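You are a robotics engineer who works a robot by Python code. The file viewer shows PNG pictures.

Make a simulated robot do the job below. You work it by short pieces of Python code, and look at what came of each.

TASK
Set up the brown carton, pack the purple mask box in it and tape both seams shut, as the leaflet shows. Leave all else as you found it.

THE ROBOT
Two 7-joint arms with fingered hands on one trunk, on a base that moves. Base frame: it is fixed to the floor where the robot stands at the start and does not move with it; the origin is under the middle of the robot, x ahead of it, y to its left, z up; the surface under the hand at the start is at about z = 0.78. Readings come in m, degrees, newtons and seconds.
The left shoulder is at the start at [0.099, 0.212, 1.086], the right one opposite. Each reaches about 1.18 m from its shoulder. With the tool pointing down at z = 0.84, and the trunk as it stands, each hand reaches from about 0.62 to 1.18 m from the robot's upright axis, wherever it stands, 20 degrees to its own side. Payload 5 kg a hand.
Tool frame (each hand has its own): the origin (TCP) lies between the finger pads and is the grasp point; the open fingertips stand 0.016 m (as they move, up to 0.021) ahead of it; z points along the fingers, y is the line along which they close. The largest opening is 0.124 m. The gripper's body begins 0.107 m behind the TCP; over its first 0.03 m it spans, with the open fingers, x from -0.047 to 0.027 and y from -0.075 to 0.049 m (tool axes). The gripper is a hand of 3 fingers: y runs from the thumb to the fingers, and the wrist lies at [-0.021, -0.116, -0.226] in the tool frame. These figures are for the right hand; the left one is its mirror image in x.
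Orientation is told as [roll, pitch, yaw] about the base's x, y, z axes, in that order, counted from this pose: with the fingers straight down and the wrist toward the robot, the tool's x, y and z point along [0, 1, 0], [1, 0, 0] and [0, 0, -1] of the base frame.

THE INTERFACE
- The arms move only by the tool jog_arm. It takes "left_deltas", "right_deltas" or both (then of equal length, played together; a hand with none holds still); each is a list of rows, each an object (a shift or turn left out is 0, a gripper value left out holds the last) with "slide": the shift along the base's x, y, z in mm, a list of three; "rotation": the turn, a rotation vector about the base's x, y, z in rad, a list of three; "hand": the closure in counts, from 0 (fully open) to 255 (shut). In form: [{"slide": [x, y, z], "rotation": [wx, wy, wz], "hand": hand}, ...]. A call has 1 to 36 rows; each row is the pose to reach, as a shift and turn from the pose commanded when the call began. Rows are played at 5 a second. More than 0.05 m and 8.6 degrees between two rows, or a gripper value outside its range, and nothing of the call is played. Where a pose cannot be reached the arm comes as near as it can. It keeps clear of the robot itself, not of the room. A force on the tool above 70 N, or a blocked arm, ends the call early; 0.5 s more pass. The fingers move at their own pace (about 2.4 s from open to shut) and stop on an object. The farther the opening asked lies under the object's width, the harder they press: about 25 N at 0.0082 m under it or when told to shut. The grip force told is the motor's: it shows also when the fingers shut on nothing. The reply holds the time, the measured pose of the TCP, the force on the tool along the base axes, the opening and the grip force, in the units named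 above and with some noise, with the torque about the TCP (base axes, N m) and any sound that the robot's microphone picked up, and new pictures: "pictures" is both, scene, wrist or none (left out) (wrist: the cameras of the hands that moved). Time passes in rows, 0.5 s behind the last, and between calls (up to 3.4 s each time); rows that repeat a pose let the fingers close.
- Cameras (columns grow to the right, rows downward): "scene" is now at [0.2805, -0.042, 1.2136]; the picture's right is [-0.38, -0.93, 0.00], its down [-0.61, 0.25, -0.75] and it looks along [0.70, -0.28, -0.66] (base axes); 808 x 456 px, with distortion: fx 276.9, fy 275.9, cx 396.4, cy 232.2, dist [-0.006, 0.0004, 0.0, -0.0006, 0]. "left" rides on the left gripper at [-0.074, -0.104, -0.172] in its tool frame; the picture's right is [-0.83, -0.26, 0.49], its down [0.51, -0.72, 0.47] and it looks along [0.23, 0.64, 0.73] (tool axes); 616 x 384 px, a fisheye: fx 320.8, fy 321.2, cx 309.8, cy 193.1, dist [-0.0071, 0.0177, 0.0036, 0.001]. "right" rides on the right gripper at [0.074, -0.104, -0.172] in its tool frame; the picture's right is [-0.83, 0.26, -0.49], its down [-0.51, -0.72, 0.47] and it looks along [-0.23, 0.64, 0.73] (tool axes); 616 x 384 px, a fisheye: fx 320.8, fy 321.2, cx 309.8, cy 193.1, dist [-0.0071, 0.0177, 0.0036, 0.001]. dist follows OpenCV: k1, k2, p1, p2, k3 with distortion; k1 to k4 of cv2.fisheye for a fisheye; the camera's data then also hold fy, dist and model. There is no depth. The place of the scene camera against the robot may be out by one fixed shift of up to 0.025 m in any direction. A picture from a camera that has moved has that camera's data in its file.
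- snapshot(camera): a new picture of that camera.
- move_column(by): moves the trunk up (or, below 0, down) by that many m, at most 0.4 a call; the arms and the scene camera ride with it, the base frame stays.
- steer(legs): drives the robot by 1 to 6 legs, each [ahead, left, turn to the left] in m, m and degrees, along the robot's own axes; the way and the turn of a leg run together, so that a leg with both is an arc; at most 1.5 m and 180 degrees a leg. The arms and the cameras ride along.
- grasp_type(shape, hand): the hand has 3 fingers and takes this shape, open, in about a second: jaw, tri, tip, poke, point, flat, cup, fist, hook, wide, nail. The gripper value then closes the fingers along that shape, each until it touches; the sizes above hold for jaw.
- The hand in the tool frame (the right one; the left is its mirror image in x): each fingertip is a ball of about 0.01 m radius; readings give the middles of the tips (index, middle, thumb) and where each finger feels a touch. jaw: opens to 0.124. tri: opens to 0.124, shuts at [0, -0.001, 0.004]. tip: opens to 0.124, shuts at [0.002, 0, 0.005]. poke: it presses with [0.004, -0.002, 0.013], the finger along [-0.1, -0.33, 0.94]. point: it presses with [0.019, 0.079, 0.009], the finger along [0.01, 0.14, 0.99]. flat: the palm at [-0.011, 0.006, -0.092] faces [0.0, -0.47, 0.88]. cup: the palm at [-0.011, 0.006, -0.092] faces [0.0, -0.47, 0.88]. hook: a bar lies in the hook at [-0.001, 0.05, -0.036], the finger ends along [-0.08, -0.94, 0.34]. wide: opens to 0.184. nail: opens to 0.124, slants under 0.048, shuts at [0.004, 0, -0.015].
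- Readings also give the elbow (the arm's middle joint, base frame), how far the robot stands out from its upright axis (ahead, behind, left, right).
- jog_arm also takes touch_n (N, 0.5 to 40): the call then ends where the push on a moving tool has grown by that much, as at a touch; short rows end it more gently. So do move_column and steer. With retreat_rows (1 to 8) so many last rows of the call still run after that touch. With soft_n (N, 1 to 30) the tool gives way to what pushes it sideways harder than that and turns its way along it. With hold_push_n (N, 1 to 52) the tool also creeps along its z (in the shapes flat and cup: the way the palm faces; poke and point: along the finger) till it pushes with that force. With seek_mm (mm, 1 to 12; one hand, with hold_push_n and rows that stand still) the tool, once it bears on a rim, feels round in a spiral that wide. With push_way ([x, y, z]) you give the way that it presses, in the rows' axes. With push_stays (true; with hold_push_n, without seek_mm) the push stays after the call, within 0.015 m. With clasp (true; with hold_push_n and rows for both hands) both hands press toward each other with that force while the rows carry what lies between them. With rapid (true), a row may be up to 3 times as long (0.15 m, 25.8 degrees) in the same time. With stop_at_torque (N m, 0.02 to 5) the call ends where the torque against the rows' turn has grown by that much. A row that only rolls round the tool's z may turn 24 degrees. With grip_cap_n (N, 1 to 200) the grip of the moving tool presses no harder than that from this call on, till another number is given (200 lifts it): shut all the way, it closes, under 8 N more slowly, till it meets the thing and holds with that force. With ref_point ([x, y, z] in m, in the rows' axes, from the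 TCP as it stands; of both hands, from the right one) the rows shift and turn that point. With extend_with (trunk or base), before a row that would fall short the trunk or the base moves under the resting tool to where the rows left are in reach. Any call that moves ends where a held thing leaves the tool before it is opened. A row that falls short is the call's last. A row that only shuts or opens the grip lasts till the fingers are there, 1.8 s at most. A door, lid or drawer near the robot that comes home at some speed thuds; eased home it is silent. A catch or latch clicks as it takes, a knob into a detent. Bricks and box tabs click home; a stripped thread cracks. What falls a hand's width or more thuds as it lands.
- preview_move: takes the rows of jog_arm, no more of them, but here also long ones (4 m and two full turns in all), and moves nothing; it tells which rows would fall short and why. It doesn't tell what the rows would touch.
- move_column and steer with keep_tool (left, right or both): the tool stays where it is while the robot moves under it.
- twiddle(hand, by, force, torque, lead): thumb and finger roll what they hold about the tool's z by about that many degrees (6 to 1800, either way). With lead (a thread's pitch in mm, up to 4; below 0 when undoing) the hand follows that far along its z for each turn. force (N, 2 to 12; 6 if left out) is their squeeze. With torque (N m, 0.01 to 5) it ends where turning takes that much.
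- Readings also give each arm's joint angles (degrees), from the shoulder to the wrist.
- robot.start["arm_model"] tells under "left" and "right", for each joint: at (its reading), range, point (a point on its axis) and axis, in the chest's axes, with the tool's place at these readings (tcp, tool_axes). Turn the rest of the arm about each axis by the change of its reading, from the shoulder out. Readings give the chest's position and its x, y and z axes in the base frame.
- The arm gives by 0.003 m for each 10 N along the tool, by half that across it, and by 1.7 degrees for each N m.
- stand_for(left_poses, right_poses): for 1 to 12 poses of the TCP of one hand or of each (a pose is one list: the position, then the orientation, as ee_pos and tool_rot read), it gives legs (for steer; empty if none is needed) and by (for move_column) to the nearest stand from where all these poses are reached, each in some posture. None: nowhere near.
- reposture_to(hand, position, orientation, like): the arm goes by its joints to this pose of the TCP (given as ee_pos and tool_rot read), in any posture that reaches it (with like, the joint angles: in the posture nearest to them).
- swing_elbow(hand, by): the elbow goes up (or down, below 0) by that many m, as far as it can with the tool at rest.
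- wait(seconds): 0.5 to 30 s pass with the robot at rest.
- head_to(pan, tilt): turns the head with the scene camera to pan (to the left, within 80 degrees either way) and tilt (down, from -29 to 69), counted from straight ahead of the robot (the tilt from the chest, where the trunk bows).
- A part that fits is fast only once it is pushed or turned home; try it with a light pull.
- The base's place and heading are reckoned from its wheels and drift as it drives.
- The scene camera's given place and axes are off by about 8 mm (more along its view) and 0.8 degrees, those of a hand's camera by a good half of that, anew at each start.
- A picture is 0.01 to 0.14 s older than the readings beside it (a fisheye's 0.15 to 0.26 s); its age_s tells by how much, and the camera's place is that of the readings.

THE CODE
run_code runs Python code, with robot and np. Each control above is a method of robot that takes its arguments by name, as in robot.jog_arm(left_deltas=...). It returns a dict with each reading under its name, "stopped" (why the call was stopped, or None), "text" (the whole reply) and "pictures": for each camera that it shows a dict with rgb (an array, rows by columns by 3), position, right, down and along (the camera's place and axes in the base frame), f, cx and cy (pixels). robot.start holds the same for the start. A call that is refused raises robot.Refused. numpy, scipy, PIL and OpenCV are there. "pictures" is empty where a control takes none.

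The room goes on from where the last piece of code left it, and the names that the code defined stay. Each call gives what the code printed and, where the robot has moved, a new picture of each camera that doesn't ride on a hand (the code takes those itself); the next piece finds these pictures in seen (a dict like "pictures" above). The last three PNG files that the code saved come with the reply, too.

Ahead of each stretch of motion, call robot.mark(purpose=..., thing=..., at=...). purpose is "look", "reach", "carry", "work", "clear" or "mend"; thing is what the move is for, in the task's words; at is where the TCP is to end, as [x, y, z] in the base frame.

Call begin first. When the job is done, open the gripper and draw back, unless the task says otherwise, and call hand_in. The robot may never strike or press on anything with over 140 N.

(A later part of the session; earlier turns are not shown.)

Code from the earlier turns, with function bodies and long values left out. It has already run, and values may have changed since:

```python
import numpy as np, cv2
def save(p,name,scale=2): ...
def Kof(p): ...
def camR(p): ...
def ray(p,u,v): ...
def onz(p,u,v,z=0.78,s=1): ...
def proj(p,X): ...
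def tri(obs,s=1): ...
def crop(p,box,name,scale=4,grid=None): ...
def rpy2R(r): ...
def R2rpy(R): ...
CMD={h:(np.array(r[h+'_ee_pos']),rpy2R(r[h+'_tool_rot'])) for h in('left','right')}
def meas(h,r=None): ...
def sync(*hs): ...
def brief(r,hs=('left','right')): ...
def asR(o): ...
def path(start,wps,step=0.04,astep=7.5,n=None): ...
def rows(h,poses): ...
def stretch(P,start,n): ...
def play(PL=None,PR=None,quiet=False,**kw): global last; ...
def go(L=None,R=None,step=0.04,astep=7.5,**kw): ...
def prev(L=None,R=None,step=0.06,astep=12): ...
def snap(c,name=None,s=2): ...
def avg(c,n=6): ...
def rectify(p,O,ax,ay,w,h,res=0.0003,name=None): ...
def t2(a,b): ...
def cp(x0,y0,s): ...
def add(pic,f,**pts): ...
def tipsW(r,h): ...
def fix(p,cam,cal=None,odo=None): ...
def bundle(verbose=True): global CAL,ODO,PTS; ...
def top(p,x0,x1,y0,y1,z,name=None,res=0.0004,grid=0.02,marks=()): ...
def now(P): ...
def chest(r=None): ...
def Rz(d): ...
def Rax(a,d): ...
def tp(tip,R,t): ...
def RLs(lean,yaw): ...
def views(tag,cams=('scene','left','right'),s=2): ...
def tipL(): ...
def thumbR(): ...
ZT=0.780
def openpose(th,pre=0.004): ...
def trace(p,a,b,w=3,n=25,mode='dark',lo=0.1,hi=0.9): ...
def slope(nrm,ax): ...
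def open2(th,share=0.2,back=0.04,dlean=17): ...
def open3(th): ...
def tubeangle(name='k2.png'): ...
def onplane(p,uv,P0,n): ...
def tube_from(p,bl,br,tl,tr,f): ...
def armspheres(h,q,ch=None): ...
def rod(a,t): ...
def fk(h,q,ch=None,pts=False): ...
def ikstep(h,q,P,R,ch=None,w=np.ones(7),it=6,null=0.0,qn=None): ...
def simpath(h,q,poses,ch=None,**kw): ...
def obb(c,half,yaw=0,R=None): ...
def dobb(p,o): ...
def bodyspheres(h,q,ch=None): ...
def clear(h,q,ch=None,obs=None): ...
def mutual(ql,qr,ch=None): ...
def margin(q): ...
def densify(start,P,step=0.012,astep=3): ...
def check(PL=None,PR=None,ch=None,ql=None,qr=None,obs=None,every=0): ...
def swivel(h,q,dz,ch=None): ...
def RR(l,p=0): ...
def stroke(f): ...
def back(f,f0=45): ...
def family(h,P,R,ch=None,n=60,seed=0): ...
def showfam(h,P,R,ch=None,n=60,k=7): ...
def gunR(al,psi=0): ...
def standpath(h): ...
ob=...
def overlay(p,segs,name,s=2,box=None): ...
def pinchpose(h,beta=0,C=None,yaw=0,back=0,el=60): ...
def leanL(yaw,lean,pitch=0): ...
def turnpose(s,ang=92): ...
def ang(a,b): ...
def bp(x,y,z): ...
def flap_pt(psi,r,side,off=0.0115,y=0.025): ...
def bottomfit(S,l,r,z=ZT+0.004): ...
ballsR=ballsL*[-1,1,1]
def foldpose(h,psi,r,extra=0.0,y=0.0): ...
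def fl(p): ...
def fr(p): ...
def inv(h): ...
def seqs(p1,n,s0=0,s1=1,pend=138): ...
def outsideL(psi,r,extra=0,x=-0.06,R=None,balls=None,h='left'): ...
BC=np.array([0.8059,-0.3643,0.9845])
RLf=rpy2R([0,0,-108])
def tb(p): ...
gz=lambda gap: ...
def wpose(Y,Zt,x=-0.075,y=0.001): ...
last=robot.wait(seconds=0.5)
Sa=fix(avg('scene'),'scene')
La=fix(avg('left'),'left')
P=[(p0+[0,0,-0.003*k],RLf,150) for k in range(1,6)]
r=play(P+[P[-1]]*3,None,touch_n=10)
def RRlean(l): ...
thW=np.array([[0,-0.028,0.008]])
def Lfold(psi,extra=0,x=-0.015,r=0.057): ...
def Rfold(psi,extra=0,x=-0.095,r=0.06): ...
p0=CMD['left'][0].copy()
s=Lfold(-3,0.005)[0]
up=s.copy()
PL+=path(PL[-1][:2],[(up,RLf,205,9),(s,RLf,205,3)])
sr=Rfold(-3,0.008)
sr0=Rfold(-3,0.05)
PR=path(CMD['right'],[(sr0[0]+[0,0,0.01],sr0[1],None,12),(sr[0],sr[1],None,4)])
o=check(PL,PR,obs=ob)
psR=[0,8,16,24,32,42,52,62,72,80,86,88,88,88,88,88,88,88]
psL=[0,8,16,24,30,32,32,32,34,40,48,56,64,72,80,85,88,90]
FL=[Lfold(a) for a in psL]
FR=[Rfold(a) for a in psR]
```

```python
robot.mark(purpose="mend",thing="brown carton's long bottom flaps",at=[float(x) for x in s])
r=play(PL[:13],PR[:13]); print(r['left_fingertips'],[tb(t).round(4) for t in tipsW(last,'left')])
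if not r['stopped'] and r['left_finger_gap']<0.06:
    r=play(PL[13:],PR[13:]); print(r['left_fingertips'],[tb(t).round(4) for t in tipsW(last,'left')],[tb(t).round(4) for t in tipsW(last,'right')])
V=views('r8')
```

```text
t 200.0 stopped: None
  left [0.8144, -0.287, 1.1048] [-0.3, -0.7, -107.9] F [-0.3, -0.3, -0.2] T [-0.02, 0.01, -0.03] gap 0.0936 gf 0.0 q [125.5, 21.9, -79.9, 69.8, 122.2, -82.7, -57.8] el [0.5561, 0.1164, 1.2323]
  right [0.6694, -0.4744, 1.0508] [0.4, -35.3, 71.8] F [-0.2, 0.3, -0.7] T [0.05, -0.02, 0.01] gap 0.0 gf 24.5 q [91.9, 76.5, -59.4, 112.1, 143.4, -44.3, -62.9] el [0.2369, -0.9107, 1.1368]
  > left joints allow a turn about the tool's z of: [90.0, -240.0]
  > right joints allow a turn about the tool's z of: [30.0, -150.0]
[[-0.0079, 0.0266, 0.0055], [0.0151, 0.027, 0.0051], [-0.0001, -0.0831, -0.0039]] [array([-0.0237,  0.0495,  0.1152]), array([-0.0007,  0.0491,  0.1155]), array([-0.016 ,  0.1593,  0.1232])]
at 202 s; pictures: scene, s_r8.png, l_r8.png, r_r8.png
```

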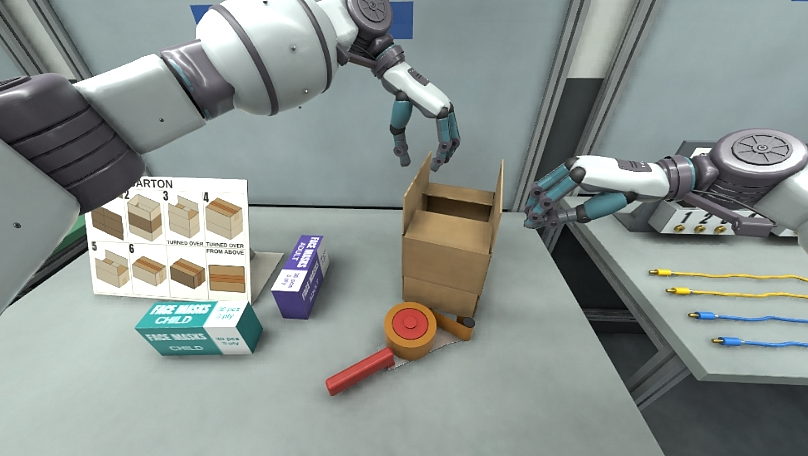

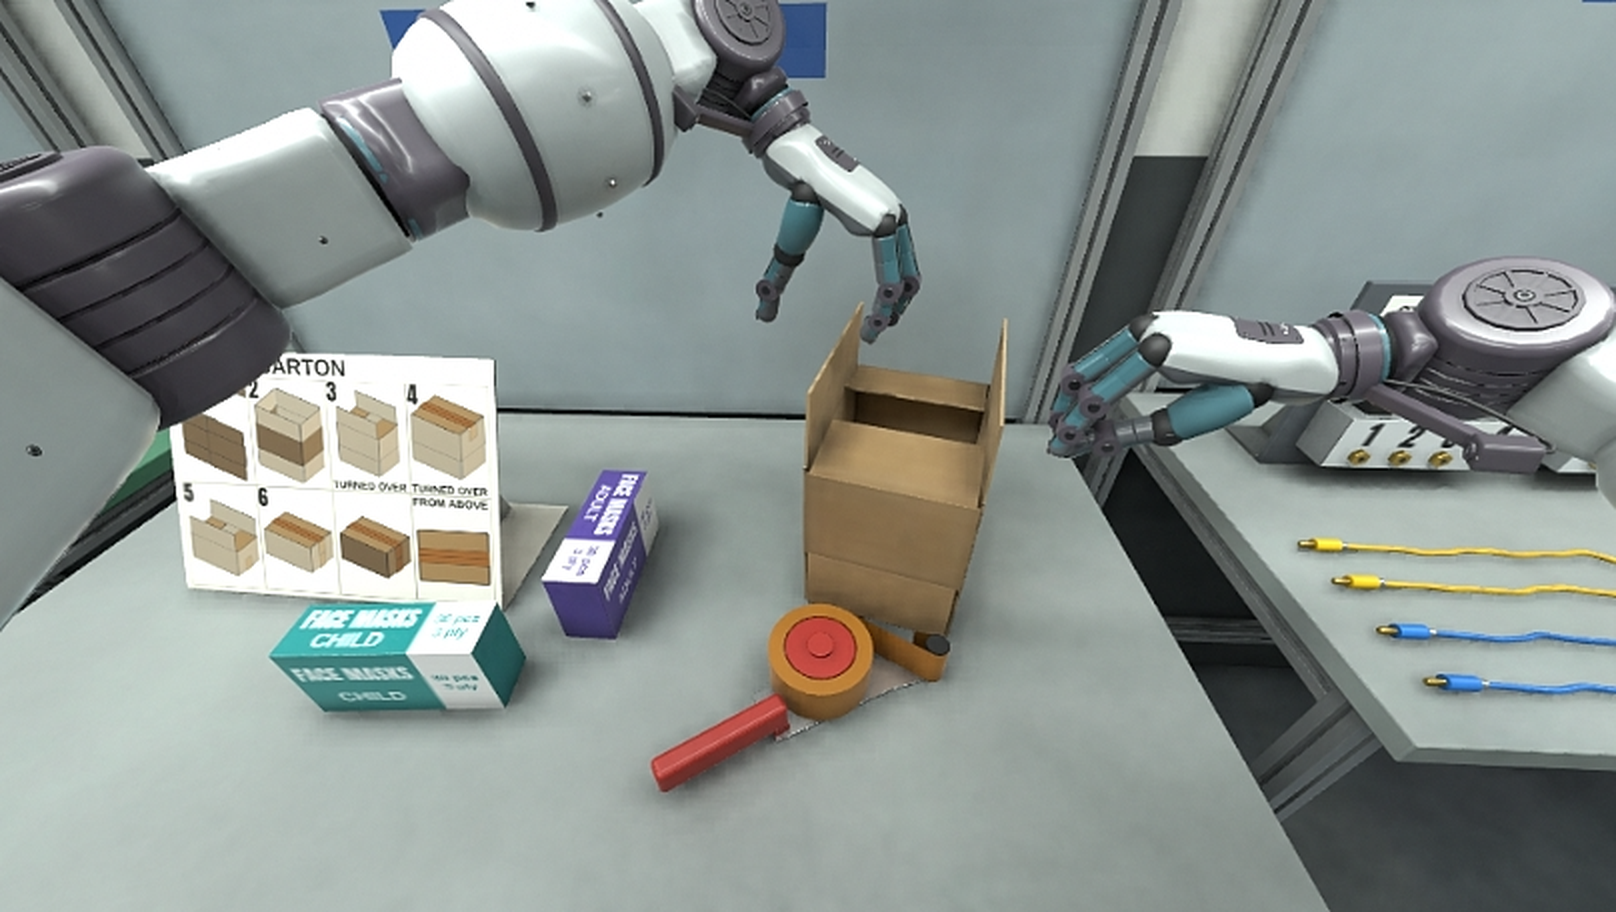

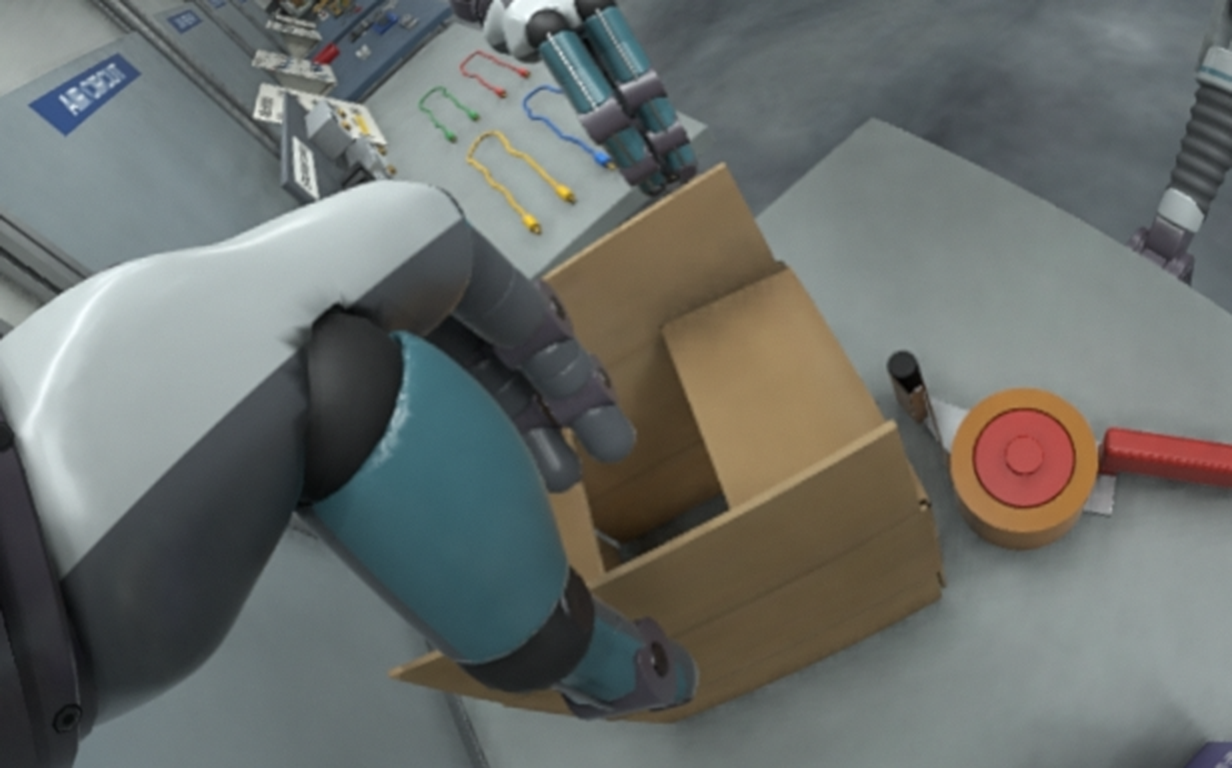

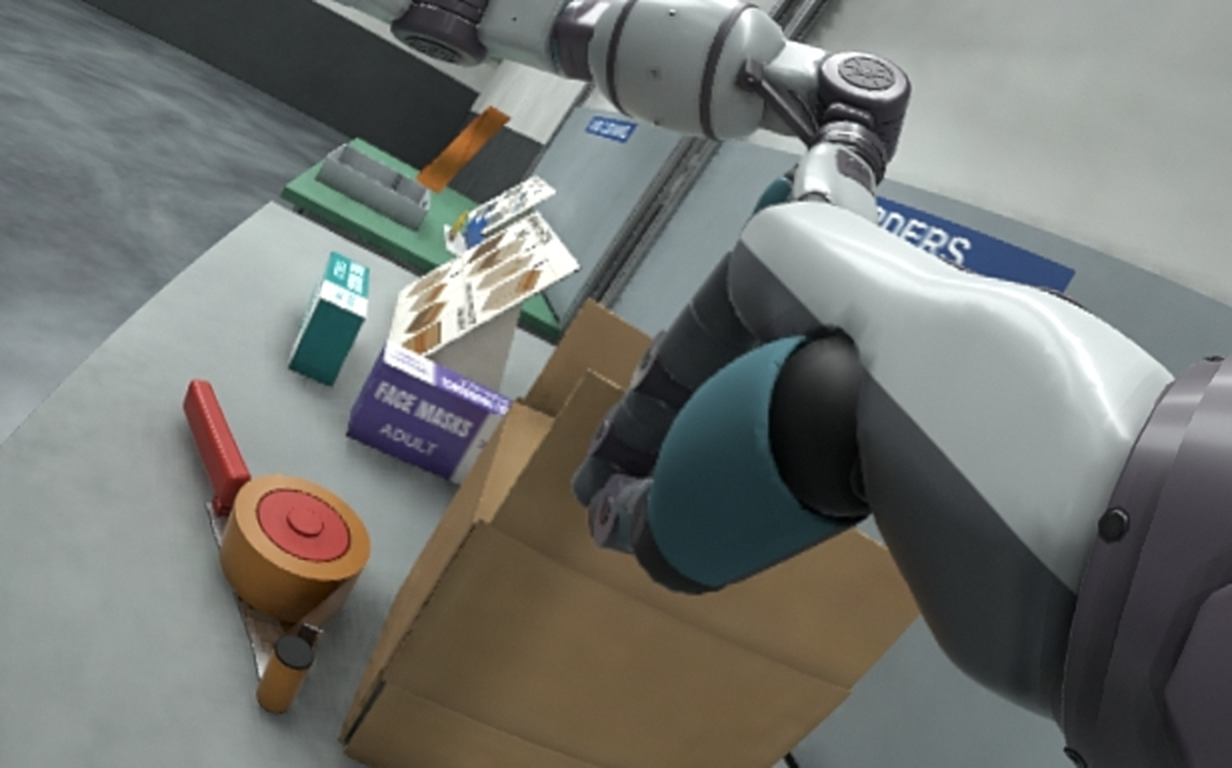

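```python
last=robot.wait(seconds=0.5); brief(last,('left',)); print(last['left_fingertips'])
S,L_,R_=V['scene'],V['left'],V['right']
for nm,obs_ in dict(NLtop=[(S,807,393),(L_,893,422),(R_,590,299)],NRtop=[(S,1003,423),(L_,722,163),(R_,589,370)],FLtop=[(S,862,304),(L_,390,674)],
   NRh=[(S,981,508),(R_,480,521),(L_,783,263)],NLh=[(S,806,471),(L_,924,503),(R_,515,400)]).items():
    p,e=tri(obs_,2); print(nm,tb(p).round(4),e)
```

```text
t 202.2 stopped: None
  left [0.8144, -0.287, 1.1048] [-0.3, -0.7, -107.9] F [-0.5, -0.1, 0.2] T [-0.02, -0.01, 0.0] gap 0.0353 gf 0.2 q [125.5, 21.9, -79.9, 69.8, 122.2, -82.7, -57.8] el [0.5561, 0.1164, 1.2323]
  > left_mean force: [0.1, -0.23, 0.16]
  > right_mean force: [0.11, 0.11, -0.21]
[[-0.0091, 0.0261, 0.0052], [0.0146, 0.0266, 0.004], [0.0001, -0.0271, 0.0028]]
NLtop [-0.111   0.0847  0.0898] [0.0022, 0.0022, 0.0]
NRtop [-0.1163 -0.0856  0.0905] [0.0008, 0.0014, 0.0018]
FLtop [0.1211 0.0824 0.0881] [0.0014, 0.0014]
NRh [-0.1214 -0.0864  0.0023] [0.0024, 0.0005, 0.0027]
NLh [-0.1158  0.084   0.0017] [0.0017, 0.0028, 0.0016]
at 202 s; pictures: scene
```

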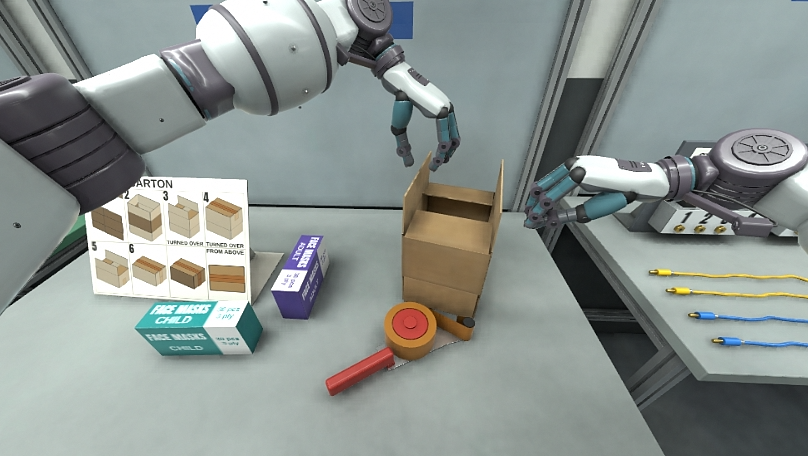

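```python
thW=np.array([[0,-0.0271,0.0035]])
FL=[Lfold(a) for a in psL]; FR=[Rfold(a) for a in psR]
print(prev(path(CMD['left'],[Lfold(0,0.004)[:2]])+FL,path(CMD['right'],[Rfold(0,0.004)[:2]])+FR) if 'prev' in globals() else '')
robot.mark(purpose="work",thing="brown carton's long bottom flaps",at=[float(x) for x in FL[-1][0]])
r=go([(Lfold(0,0.005)[0],RLf,None,3)],[(*Rfold(0,0.005)[:2],None,3)])
r=play(FL[:6]+[FL[5]]*2,FR[:5]+[FR[4]]*3,touch_n=8)
V=views('r9')
```

```text
every row is in reach
left fingertips at the last pose, as now bent (base frame): [[0.775, -0.381, 0.998], [0.798, -0.389, 0.999], [0.8, -0.333, 0.999]]
right fingertips at the last pose, as now bent (base frame): [[0.706, -0.347, 1.006], [0.724, -0.361, 1.005], [0.71, -0.359, 1.007]]
{'stopped': None, 'text': 'every row is in reach\nleft fingertips at the last pose, as now bent (base frame): [[0.775, -0.381, 0.998], [0.798, -0.389, 0.999], [0.8, -0.333, 0.999]]\nright fingertips at the last pose, as now bent (base frame): [[0.706, -0.347, 1.006], [0.724, -0.361, 1.005], [0.71, -0.359, 1.007]]', 'every row is in reach': '', 'left fingertips at the last pose, as now bent (base frame)': [[0.775, -0.381, 0.998], [0.798, -0.389, 0.999], [0.8, -0.333, 0.999]], 'right fingertips at the last pose, as now bent (base frame)': [[0.706, -0.347, 1.006], [0.724, -0.361, 1.005], [0.71, -0.359, 1.007]], 'pictures': {}}
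t 203.5 stopped: None
  left [0.8145, -0.2893, 1.0479] [-0.2, -0.7, -107.9] F [0.7, 0.1, 0.6] T [-0.01, 0.03, -0.02] gap 0.0343 gf 0.0 q [122.6, 22.7, -82.0, 71.7, 121.1, -79.0, -59.3] el [0.5576, 0.1255, 1.2058]
  right [0.6803, -0.4407, 1.0468] [0.4, -35.3, 71.8] F [0.7, -0.8, 0.6] T [-0.01, 0.02, -0.02] gap 0.0 gf 25.2 q [95.9, 73.3, -63.5, 112.7, 140.1, -41.1, -59.4] el [0.2606, -0.9056, 1.1278]
  > left joints allow a turn about the tool's z of: [100.0, -240.0]
  > right joints allow a turn about the tool's z of: [30.0, -150.0]
t 205.6 stopped: stopped in row 5 (right hand): the force on the tool changed by as much as was asked; the commanded pose now lies on the row's line, as far along as the tool got
  left [0.8082, -0.3147, 1.046] [-0.2, -0.7, -107.9] F [5.1, 4.9, -1.7] T [-0.01, 0.01, -0.1] gap 0.0382 gf 0.0 q [122.2, 21.0, -81.4, 72.0, 119.9, -78.2, -57.5] el [0.5647, 0.1121, 1.2027]
  right [0.6892, -0.4124, 1.0506] [0.3, -31.3, 71.8] F [-5.0, -5.8, 0.8] T [0.09, -0.05, -0.07] gap 0.0 gf 25.1 q [100.1, 69.7, -65.7, 113.0, 130.9, -41.5, -49.5] el [0.2908, -0.8909, 1.1301]
  > left_touch: [-, -, [-0.0009, -0.0216, 0.006]]
  > right_touch: [-, [-0.0178, 0.0265, 0.001], -]
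  > left joints allow a turn about the tool's z of: [100.0, -230.0]
  > right joints allow a turn about the tool's z of: [30.0, -160.0]
  > stopped in row 5 (right hand): the force on the tool changed by as much as was asked; the commanded pose now lies on the row's line, as far along as the tool got
at 206 s; pictures: scene, s_r9.png, l_r9.png, r_r9.png
```

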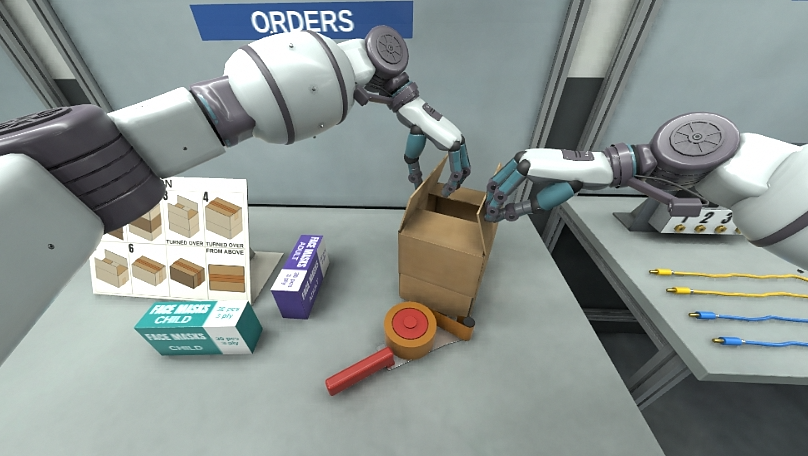

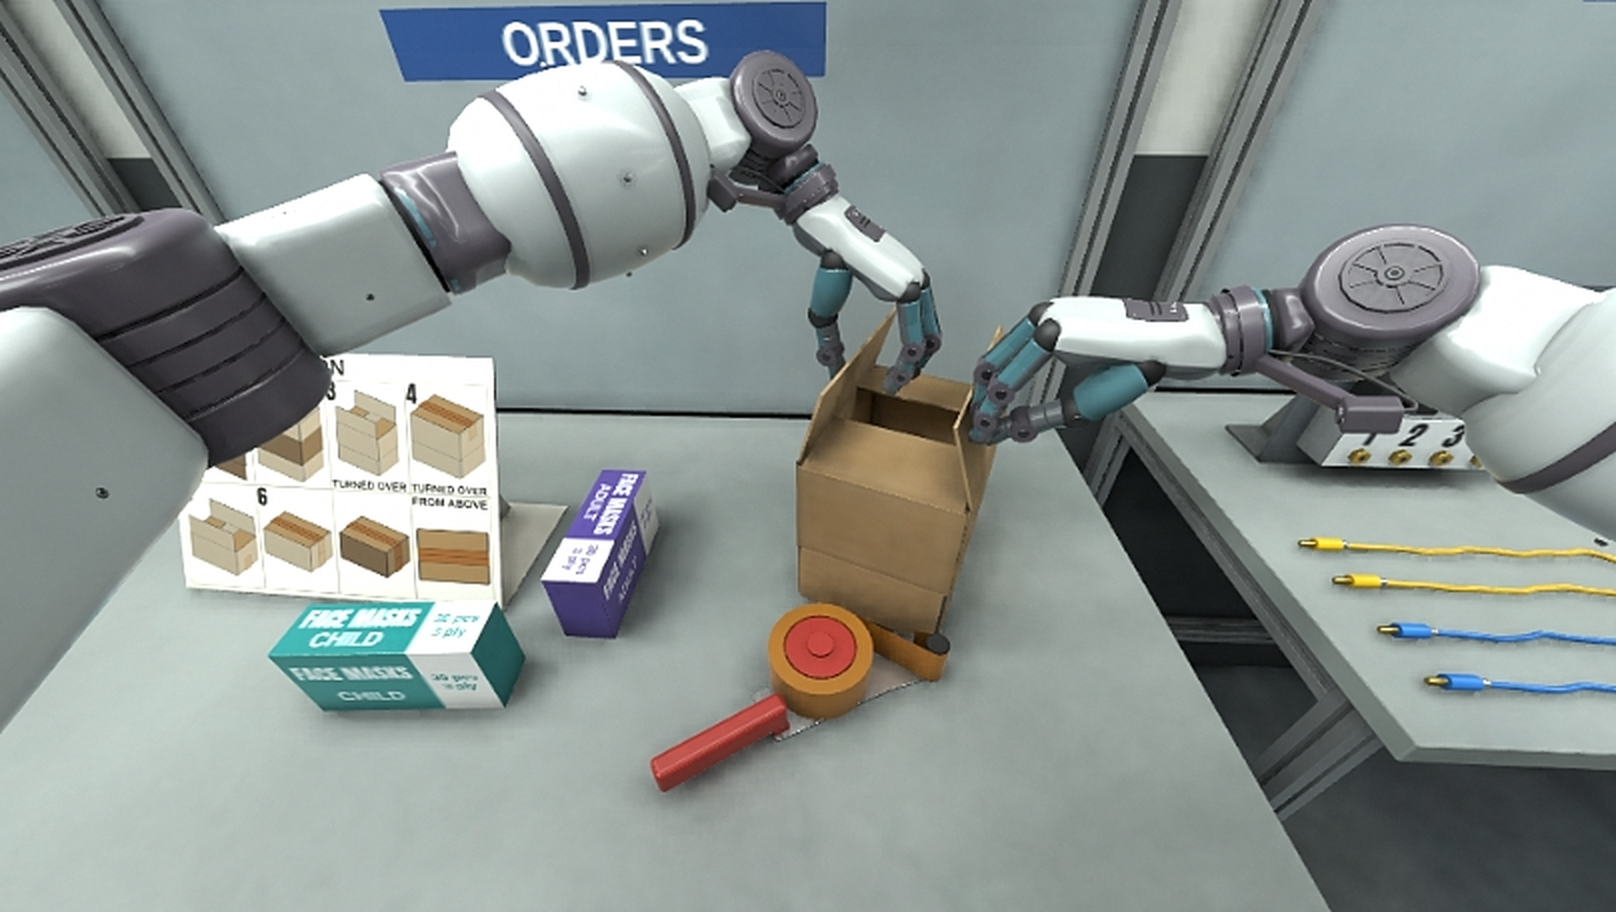

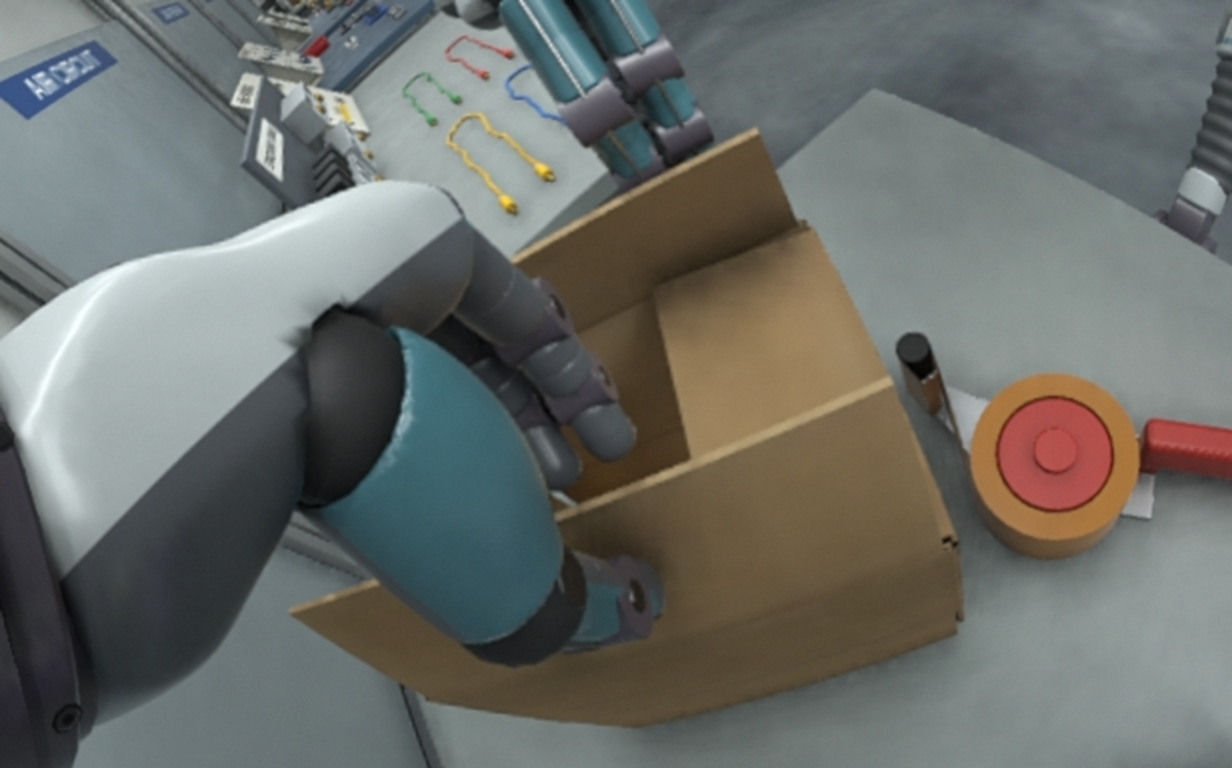

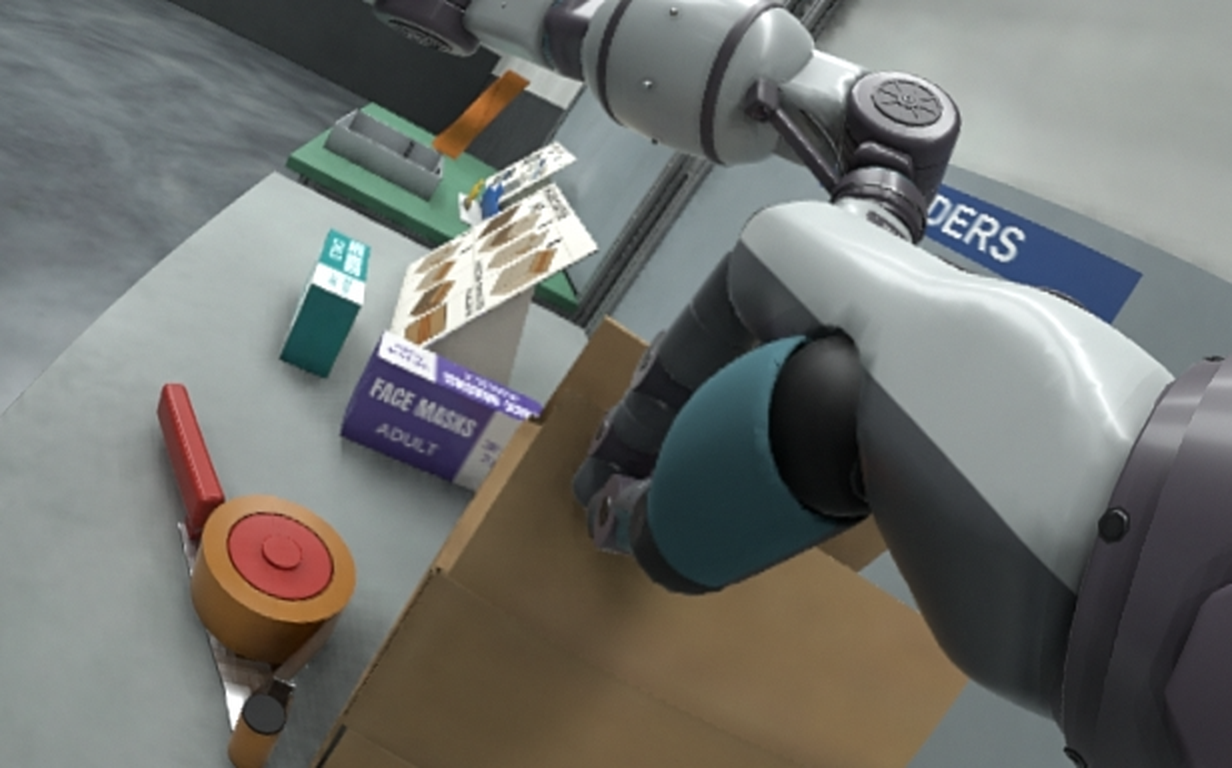

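```python
S,L_,R_=V['scene'],V['left'],V['right']
Q={}
for nm,obs_ in dict(NLtop=[(S,821,392),(L_,888,380)],NRtop=[(S,956,426),(L_,755,130),(R_,609,318)],FLtop=[(S,896,309),(L_,292,611)],
   NRh=[(S,968,513),(R_,437,569),(L_,806,225)],NLh=[(S,797,463),(L_,950,542),(R_,530,423)],shortR=[(L_,654,288),(S,958,447)]).items():
    p,e=tri(obs_,2); Q[nm]=p; print(nm,tb(p).round(4),e)
for nm,(c,u,v,z) in dict(FLh=(L_,425,699,0.9875),FRh=(R_,966,685,0.9875),FRtop=(S,1001,327,1.068),NLb=(S,799,593,ZT),NRb=(S,940,633,ZT)).items():
    Q[nm]=onz(c,u,v,z,2); print(nm,tb(Q[nm]).round(4))
print([tb(t).round(4) for t in tipsW(last,'left')],[tb(t).round(4) for t in tipsW(last,'right')])
```

```text
NLtop [-0.1065  0.0739  0.0885] [0.0008, 0.0008]
NRtop [-0.1262 -0.0417  0.0984] [0.012, 0.0078, 0.0147]
FLtop [0.1197 0.0403 0.0857] [0.0011, 0.0011]
NRh [-0.1332 -0.0744  0.0015] [0.0013, 0.0002, 0.0014]
NLh [-0.1069  0.0949  0.0008] [0.0029, 0.0023, 0.0018]
shortR [-0.0567 -0.0599  0.0252] [0.0067, 0.0067]
FLh [0.1305 0.0599 0.003 ]
FRh [0.2961 0.0299 0.003 ]
FRtop [ 0.1026 -0.0821  0.0835]
NLb [-0.1055  0.0964 -0.2045]
NRb [-0.1143 -0.0776 -0.2045]
[array([-0.0212,  0.0203,  0.0572]), array([0.0018, 0.0202, 0.0568]), array([-0.0135,  0.0779,  0.058 ])] [array([-0.1025, -0.071 ,  0.0674]), array([-0.0814, -0.0781,  0.0654]), array([-0.0941, -0.0814,  0.0656])]
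at 206 s; pictures: none, as the robot has not moved
```

```python
BC=bp(-0.0015,-0.0072,0); BY=-26.5; print(BC)
def onplane(c,u,v,p0,n,s=1):
    d=ray(c,(u+0.5)/s-0.5,(v+0.5)/s-0.5); o=np.array(c['position']); return o+d*((np.array(p0)-o)@n)/(d@n)
ex,ey=Rz(BY)[:,0],Rz(BY)[:,1]
print('shortR tip',tb(onplane(L_,654,288,bp(0,-0.081,0),ey,2)),tb(onplane(L_,654,288,bp(-0.0345,0,0),ex,2)))
print('near short edge',tb(onplane(S,900,434,bp(-0.0345,0,0),ex,2)),'far',tb(onplane(S,900,398,bp(0.0345,0,0),ex,2)))
print('NRtop',tb(tri([(L_,755,130),(R_,609,318)],2)[0]),tb(tri([(L_,755,130),(S,956,426)],2)[0]))
tl=tb(tipsW(last,'left')[2]); tr=[tb(t) for t in tipsW(last,'right')]; print(tl,tr)
print('touch',tb(meas('left')[0]+meas('left')[1]@np.array(last['left_touch'][2])),tb(meas('right')[0]+meas('right')[1]@np.array(last['right_touch'][1])))
Sa=fix(avg('scene'),'scene'); crop(Sa,(385,140,525,270),'c1.png',8,10)
```

```text
[ 0.8022 -0.3707  0.9845]
shortR tip [-0.0381 -0.081   0.0135] [-0.0345 -0.0932  0.0021]
near short edge [-0.0345  0.0065  0.0081] far [0.0345 0.028  0.0105]
NRtop [-0.1151 -0.0269  0.1077] [-0.1153 -0.0588  0.0853]
[-0.0245  0.0824  0.058 ] [array([-0.0905, -0.078 ,  0.0674]), array([-0.0686, -0.082 ,  0.0654]), array([-0.0806, -0.0871,  0.0656])]
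touch [-0.0238  0.0739  0.0552] [-0.0683 -0.0622  0.0789]
at 206 s; pictures: c1.png
```

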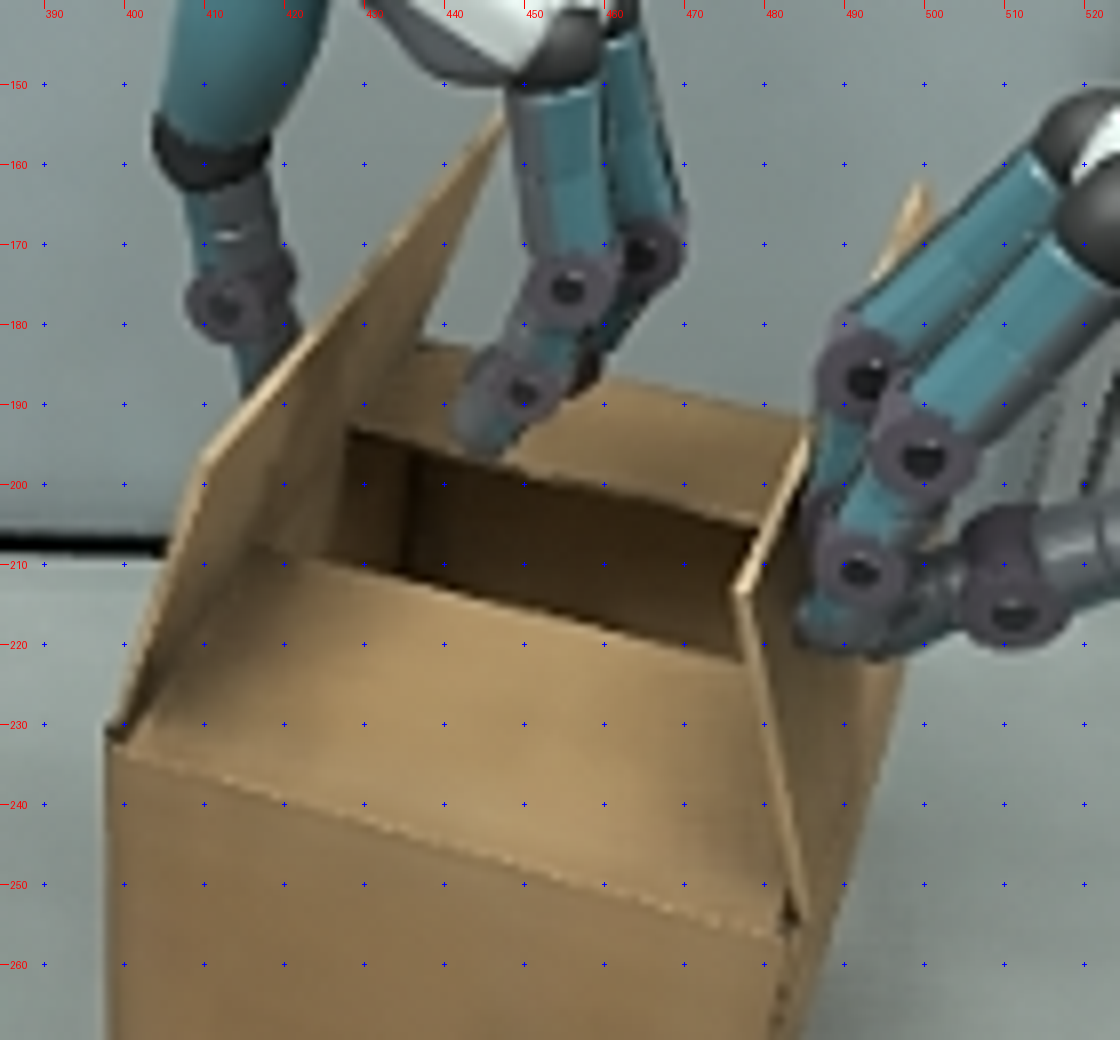

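```python
def Lfold(psi,extra=-0.003,x=-0.0245,r=0.055,yaw=-108):
    R=rpy2R([0,0,yaw]); a=np.radians(psi); t=bp(x,0.085-r*np.sin(a)+(0.0115+extra)*np.cos(a),0.003+r*np.cos(a)+(0.0115+extra)*np.sin(a))
    return (t-R@thW[0],R,None)
def Rfold(psi,extra=0,x=-0.081,r=0.06,yaw=72):
    return outsideL(psi,r,extra,x,rpy2R([0,-np.interp(psi,[18,90],[31,25]),yaw]),ballsR,'right')
print(tb(CMD['left'][0]),tb(Lfold(14)[0]),tb(CMD['right'][0]),tb(Rfold(18)[0]))
FL=[Lfold(a) for a in (17,20,24,28,31,32,32,32,32)]
FR=[Rfold(a,0,yaw=72-0.4*k) for k,a in enumerate((21,25,29,33,38,43,48,53,58))]
r=play(FL+[FL[-1]]*2,FR+[FR[-1]]*2,touch_n=8)
V=views('r10')
```

```text
[-0.0197  0.0528  0.0615] [-0.0205  0.0531  0.0619] [-0.0826 -0.0878  0.0661] [-0.081  -0.0883  0.0673]
t 207.1 stopped: stopped in row 5 (right hand): the force on the tool changed by as much as was asked; the commanded pose now lies on the row's line, as far along as the tool got
  left [0.8059, -0.316, 1.0467] [0.2, 0.0, -107.9] F [7.1, 8.2, -1.8] T [0.06, -0.02, -0.1] gap 0.0366 gf 0.1 q [122.2, 20.9, -81.2, 72.6, 118.9, -78.1, -56.9] el [0.563, 0.1087, 1.2019]
  right [0.6953, -0.4071, 1.0522] [-0.1, -30.0, 71.2] F [-7.5, -7.1, 1.8] T [0.09, -0.11, -0.08] gap 0.0 gf 25.1 q [101.5, 68.7, -66.4, 113.3, 127.2, -41.4, -45.4] el [0.299, -0.8842, 1.1336]
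  > left_touch: [-, -, [-0.0019, -0.0199, 0.0064]]
  > right_touch: [-, [-0.0181, 0.026, 0.0006], -]
  > left joints allow a turn about the tool's z of: [110.0, -230.0]
  > right joints allow a turn about the tool's z of: [180.0, -160.0]
  > stopped in row 5 (right hand): the force on the tool changed by as much as was asked; the commanded pose now lies on the row's line, as far along as the tool got
at 207 s; pictures: scene, s_r10.png, l_r10.png, r_r10.png
```

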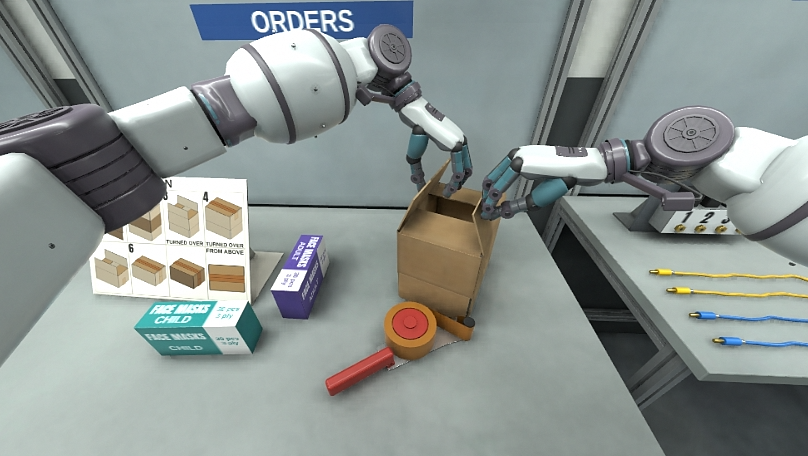

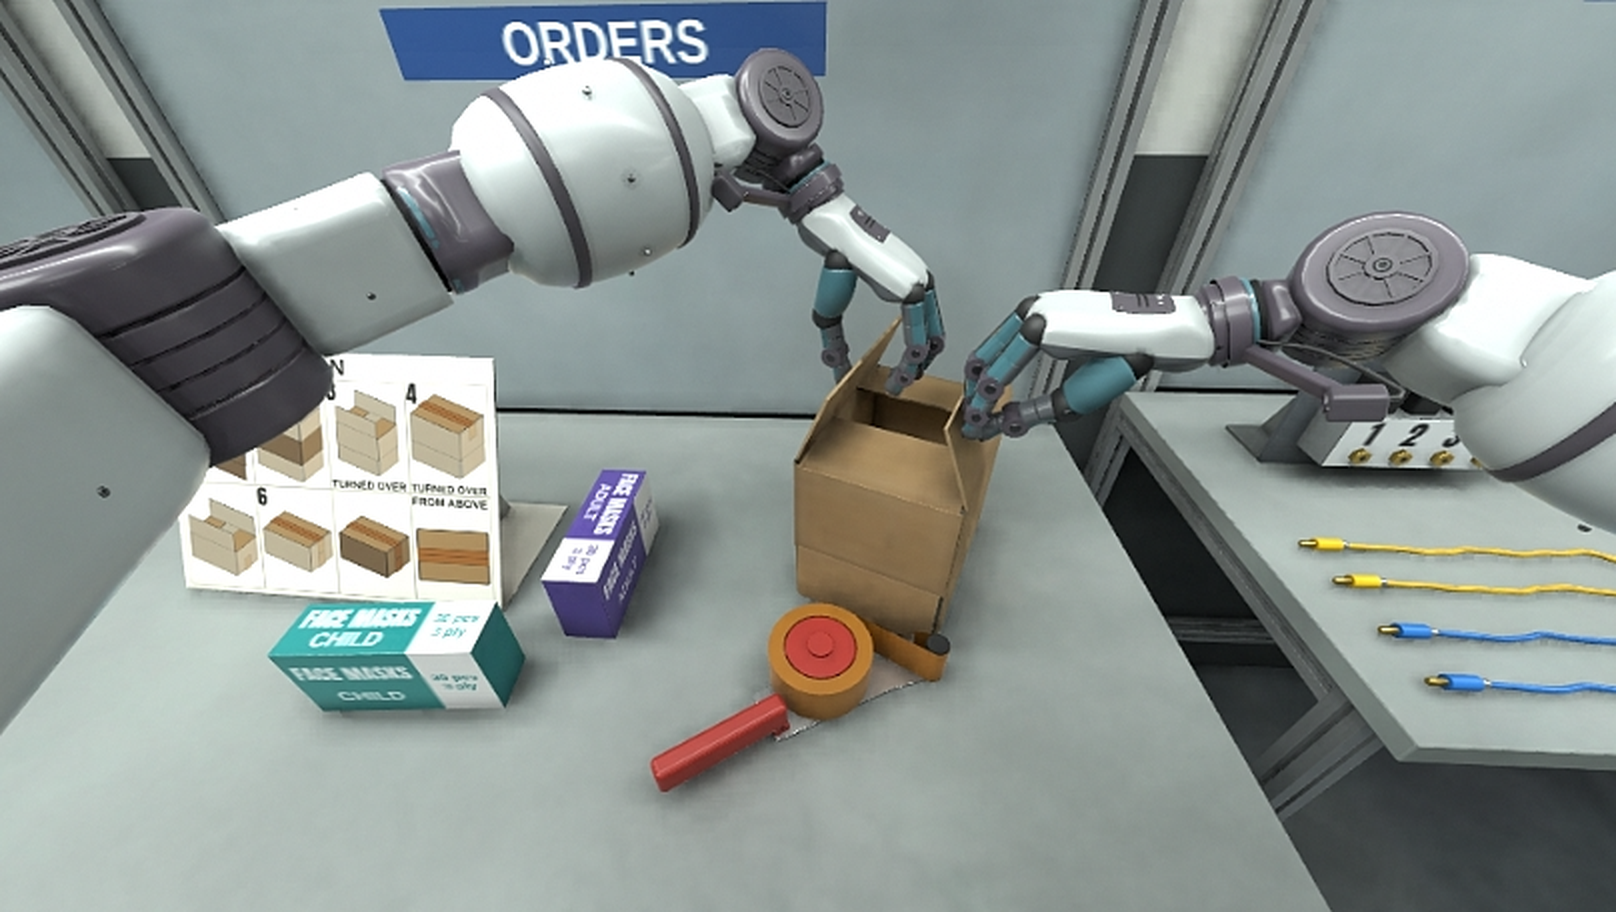

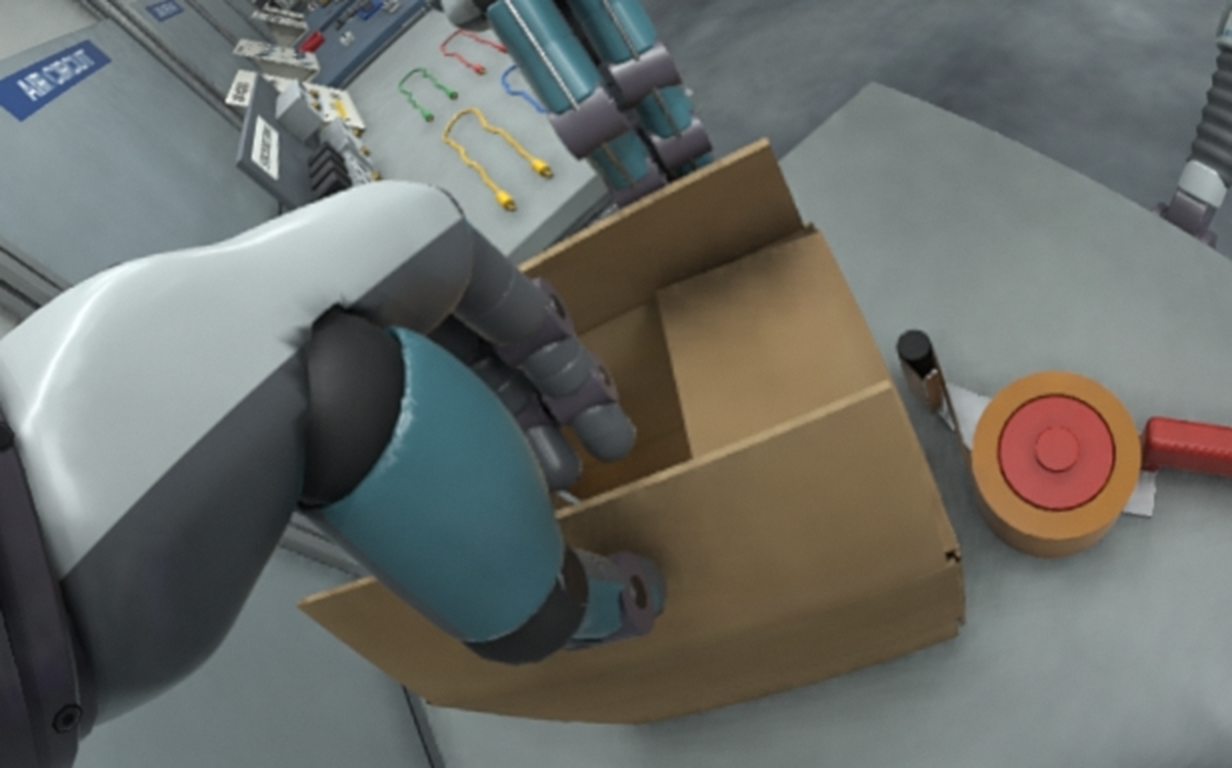

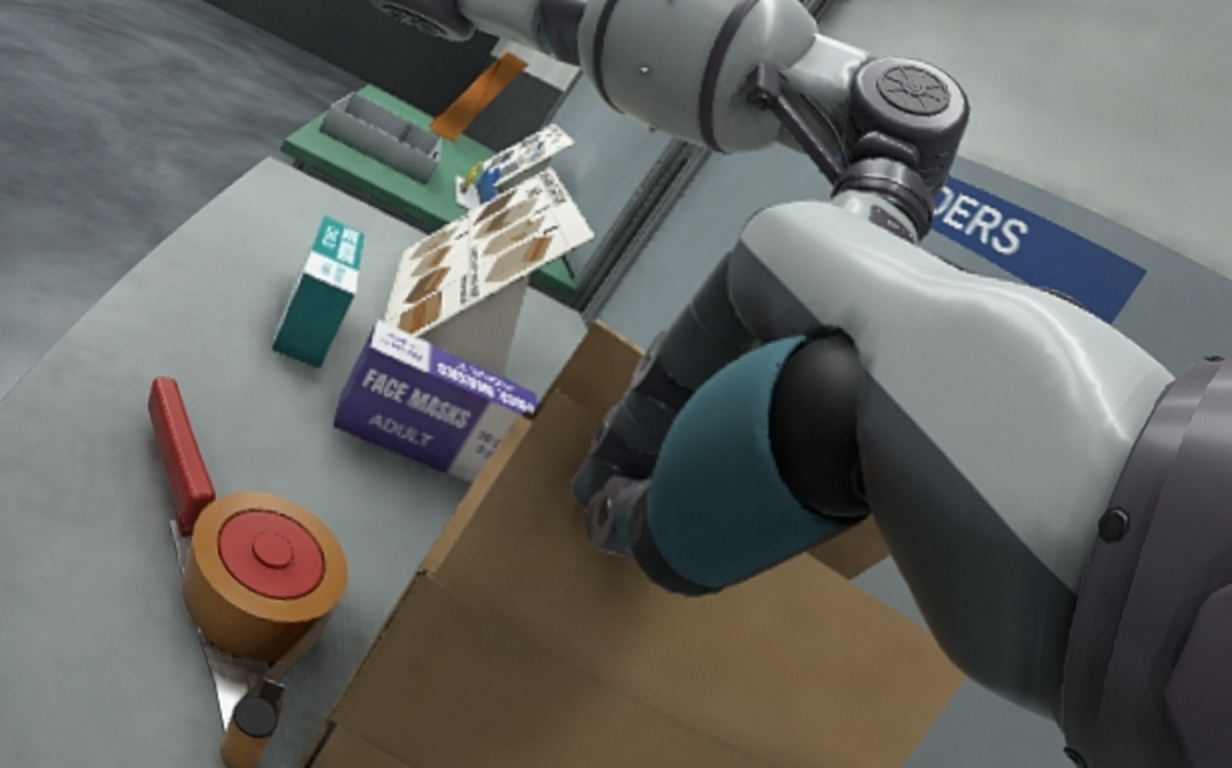

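```python
last=robot.wait(seconds=1.0); brief(last)
V=views('r11',('scene','left')); S,L_=V['scene'],V['left']
Sa=fix(avg('scene'),'scene'); crop(Sa,(385,140,525,270),'c1.png',8,10)
La=fix(avg('left'),'left'); crop(La,(250,50,490,300),'c3.png',4,10)
```

```text
t 208.1 stopped: None
  left [0.8044, -0.3168, 1.0479] [0.2, -0.1, -107.9] F [6.5, 5.5, -2.5] T [-0.01, -0.03, -0.07] gap 0.0364 gf 0.2 q [122.3, 20.9, -81.2, 72.8, 119.0, -78.1, -56.7] el [0.5636, 0.1099, 1.2031]
  right [0.6952, -0.4071, 1.0523] [-0.1, -30.0, 71.2] F [-6.0, -5.8, 1.3] T [0.1, -0.11, -0.02] gap 0.0 gf 25.0 q [101.6, 68.7, -66.4, 113.3, 127.2, -41.4, -45.4] el [0.299, -0.8842, 1.1336]
  > left_mean force: [6.59, 6.47, -1.34]
  > left_touch: [-, -, [-0.0017, -0.0186, 0.006]]
  > right_mean force: [-6.55, -6.8, 1.3]
  > right_touch: [-, [-0.0176, 0.0257, 0.0008], -]
at 208 s; pictures: scene, l_r11.png, c1.png, c3.png
```

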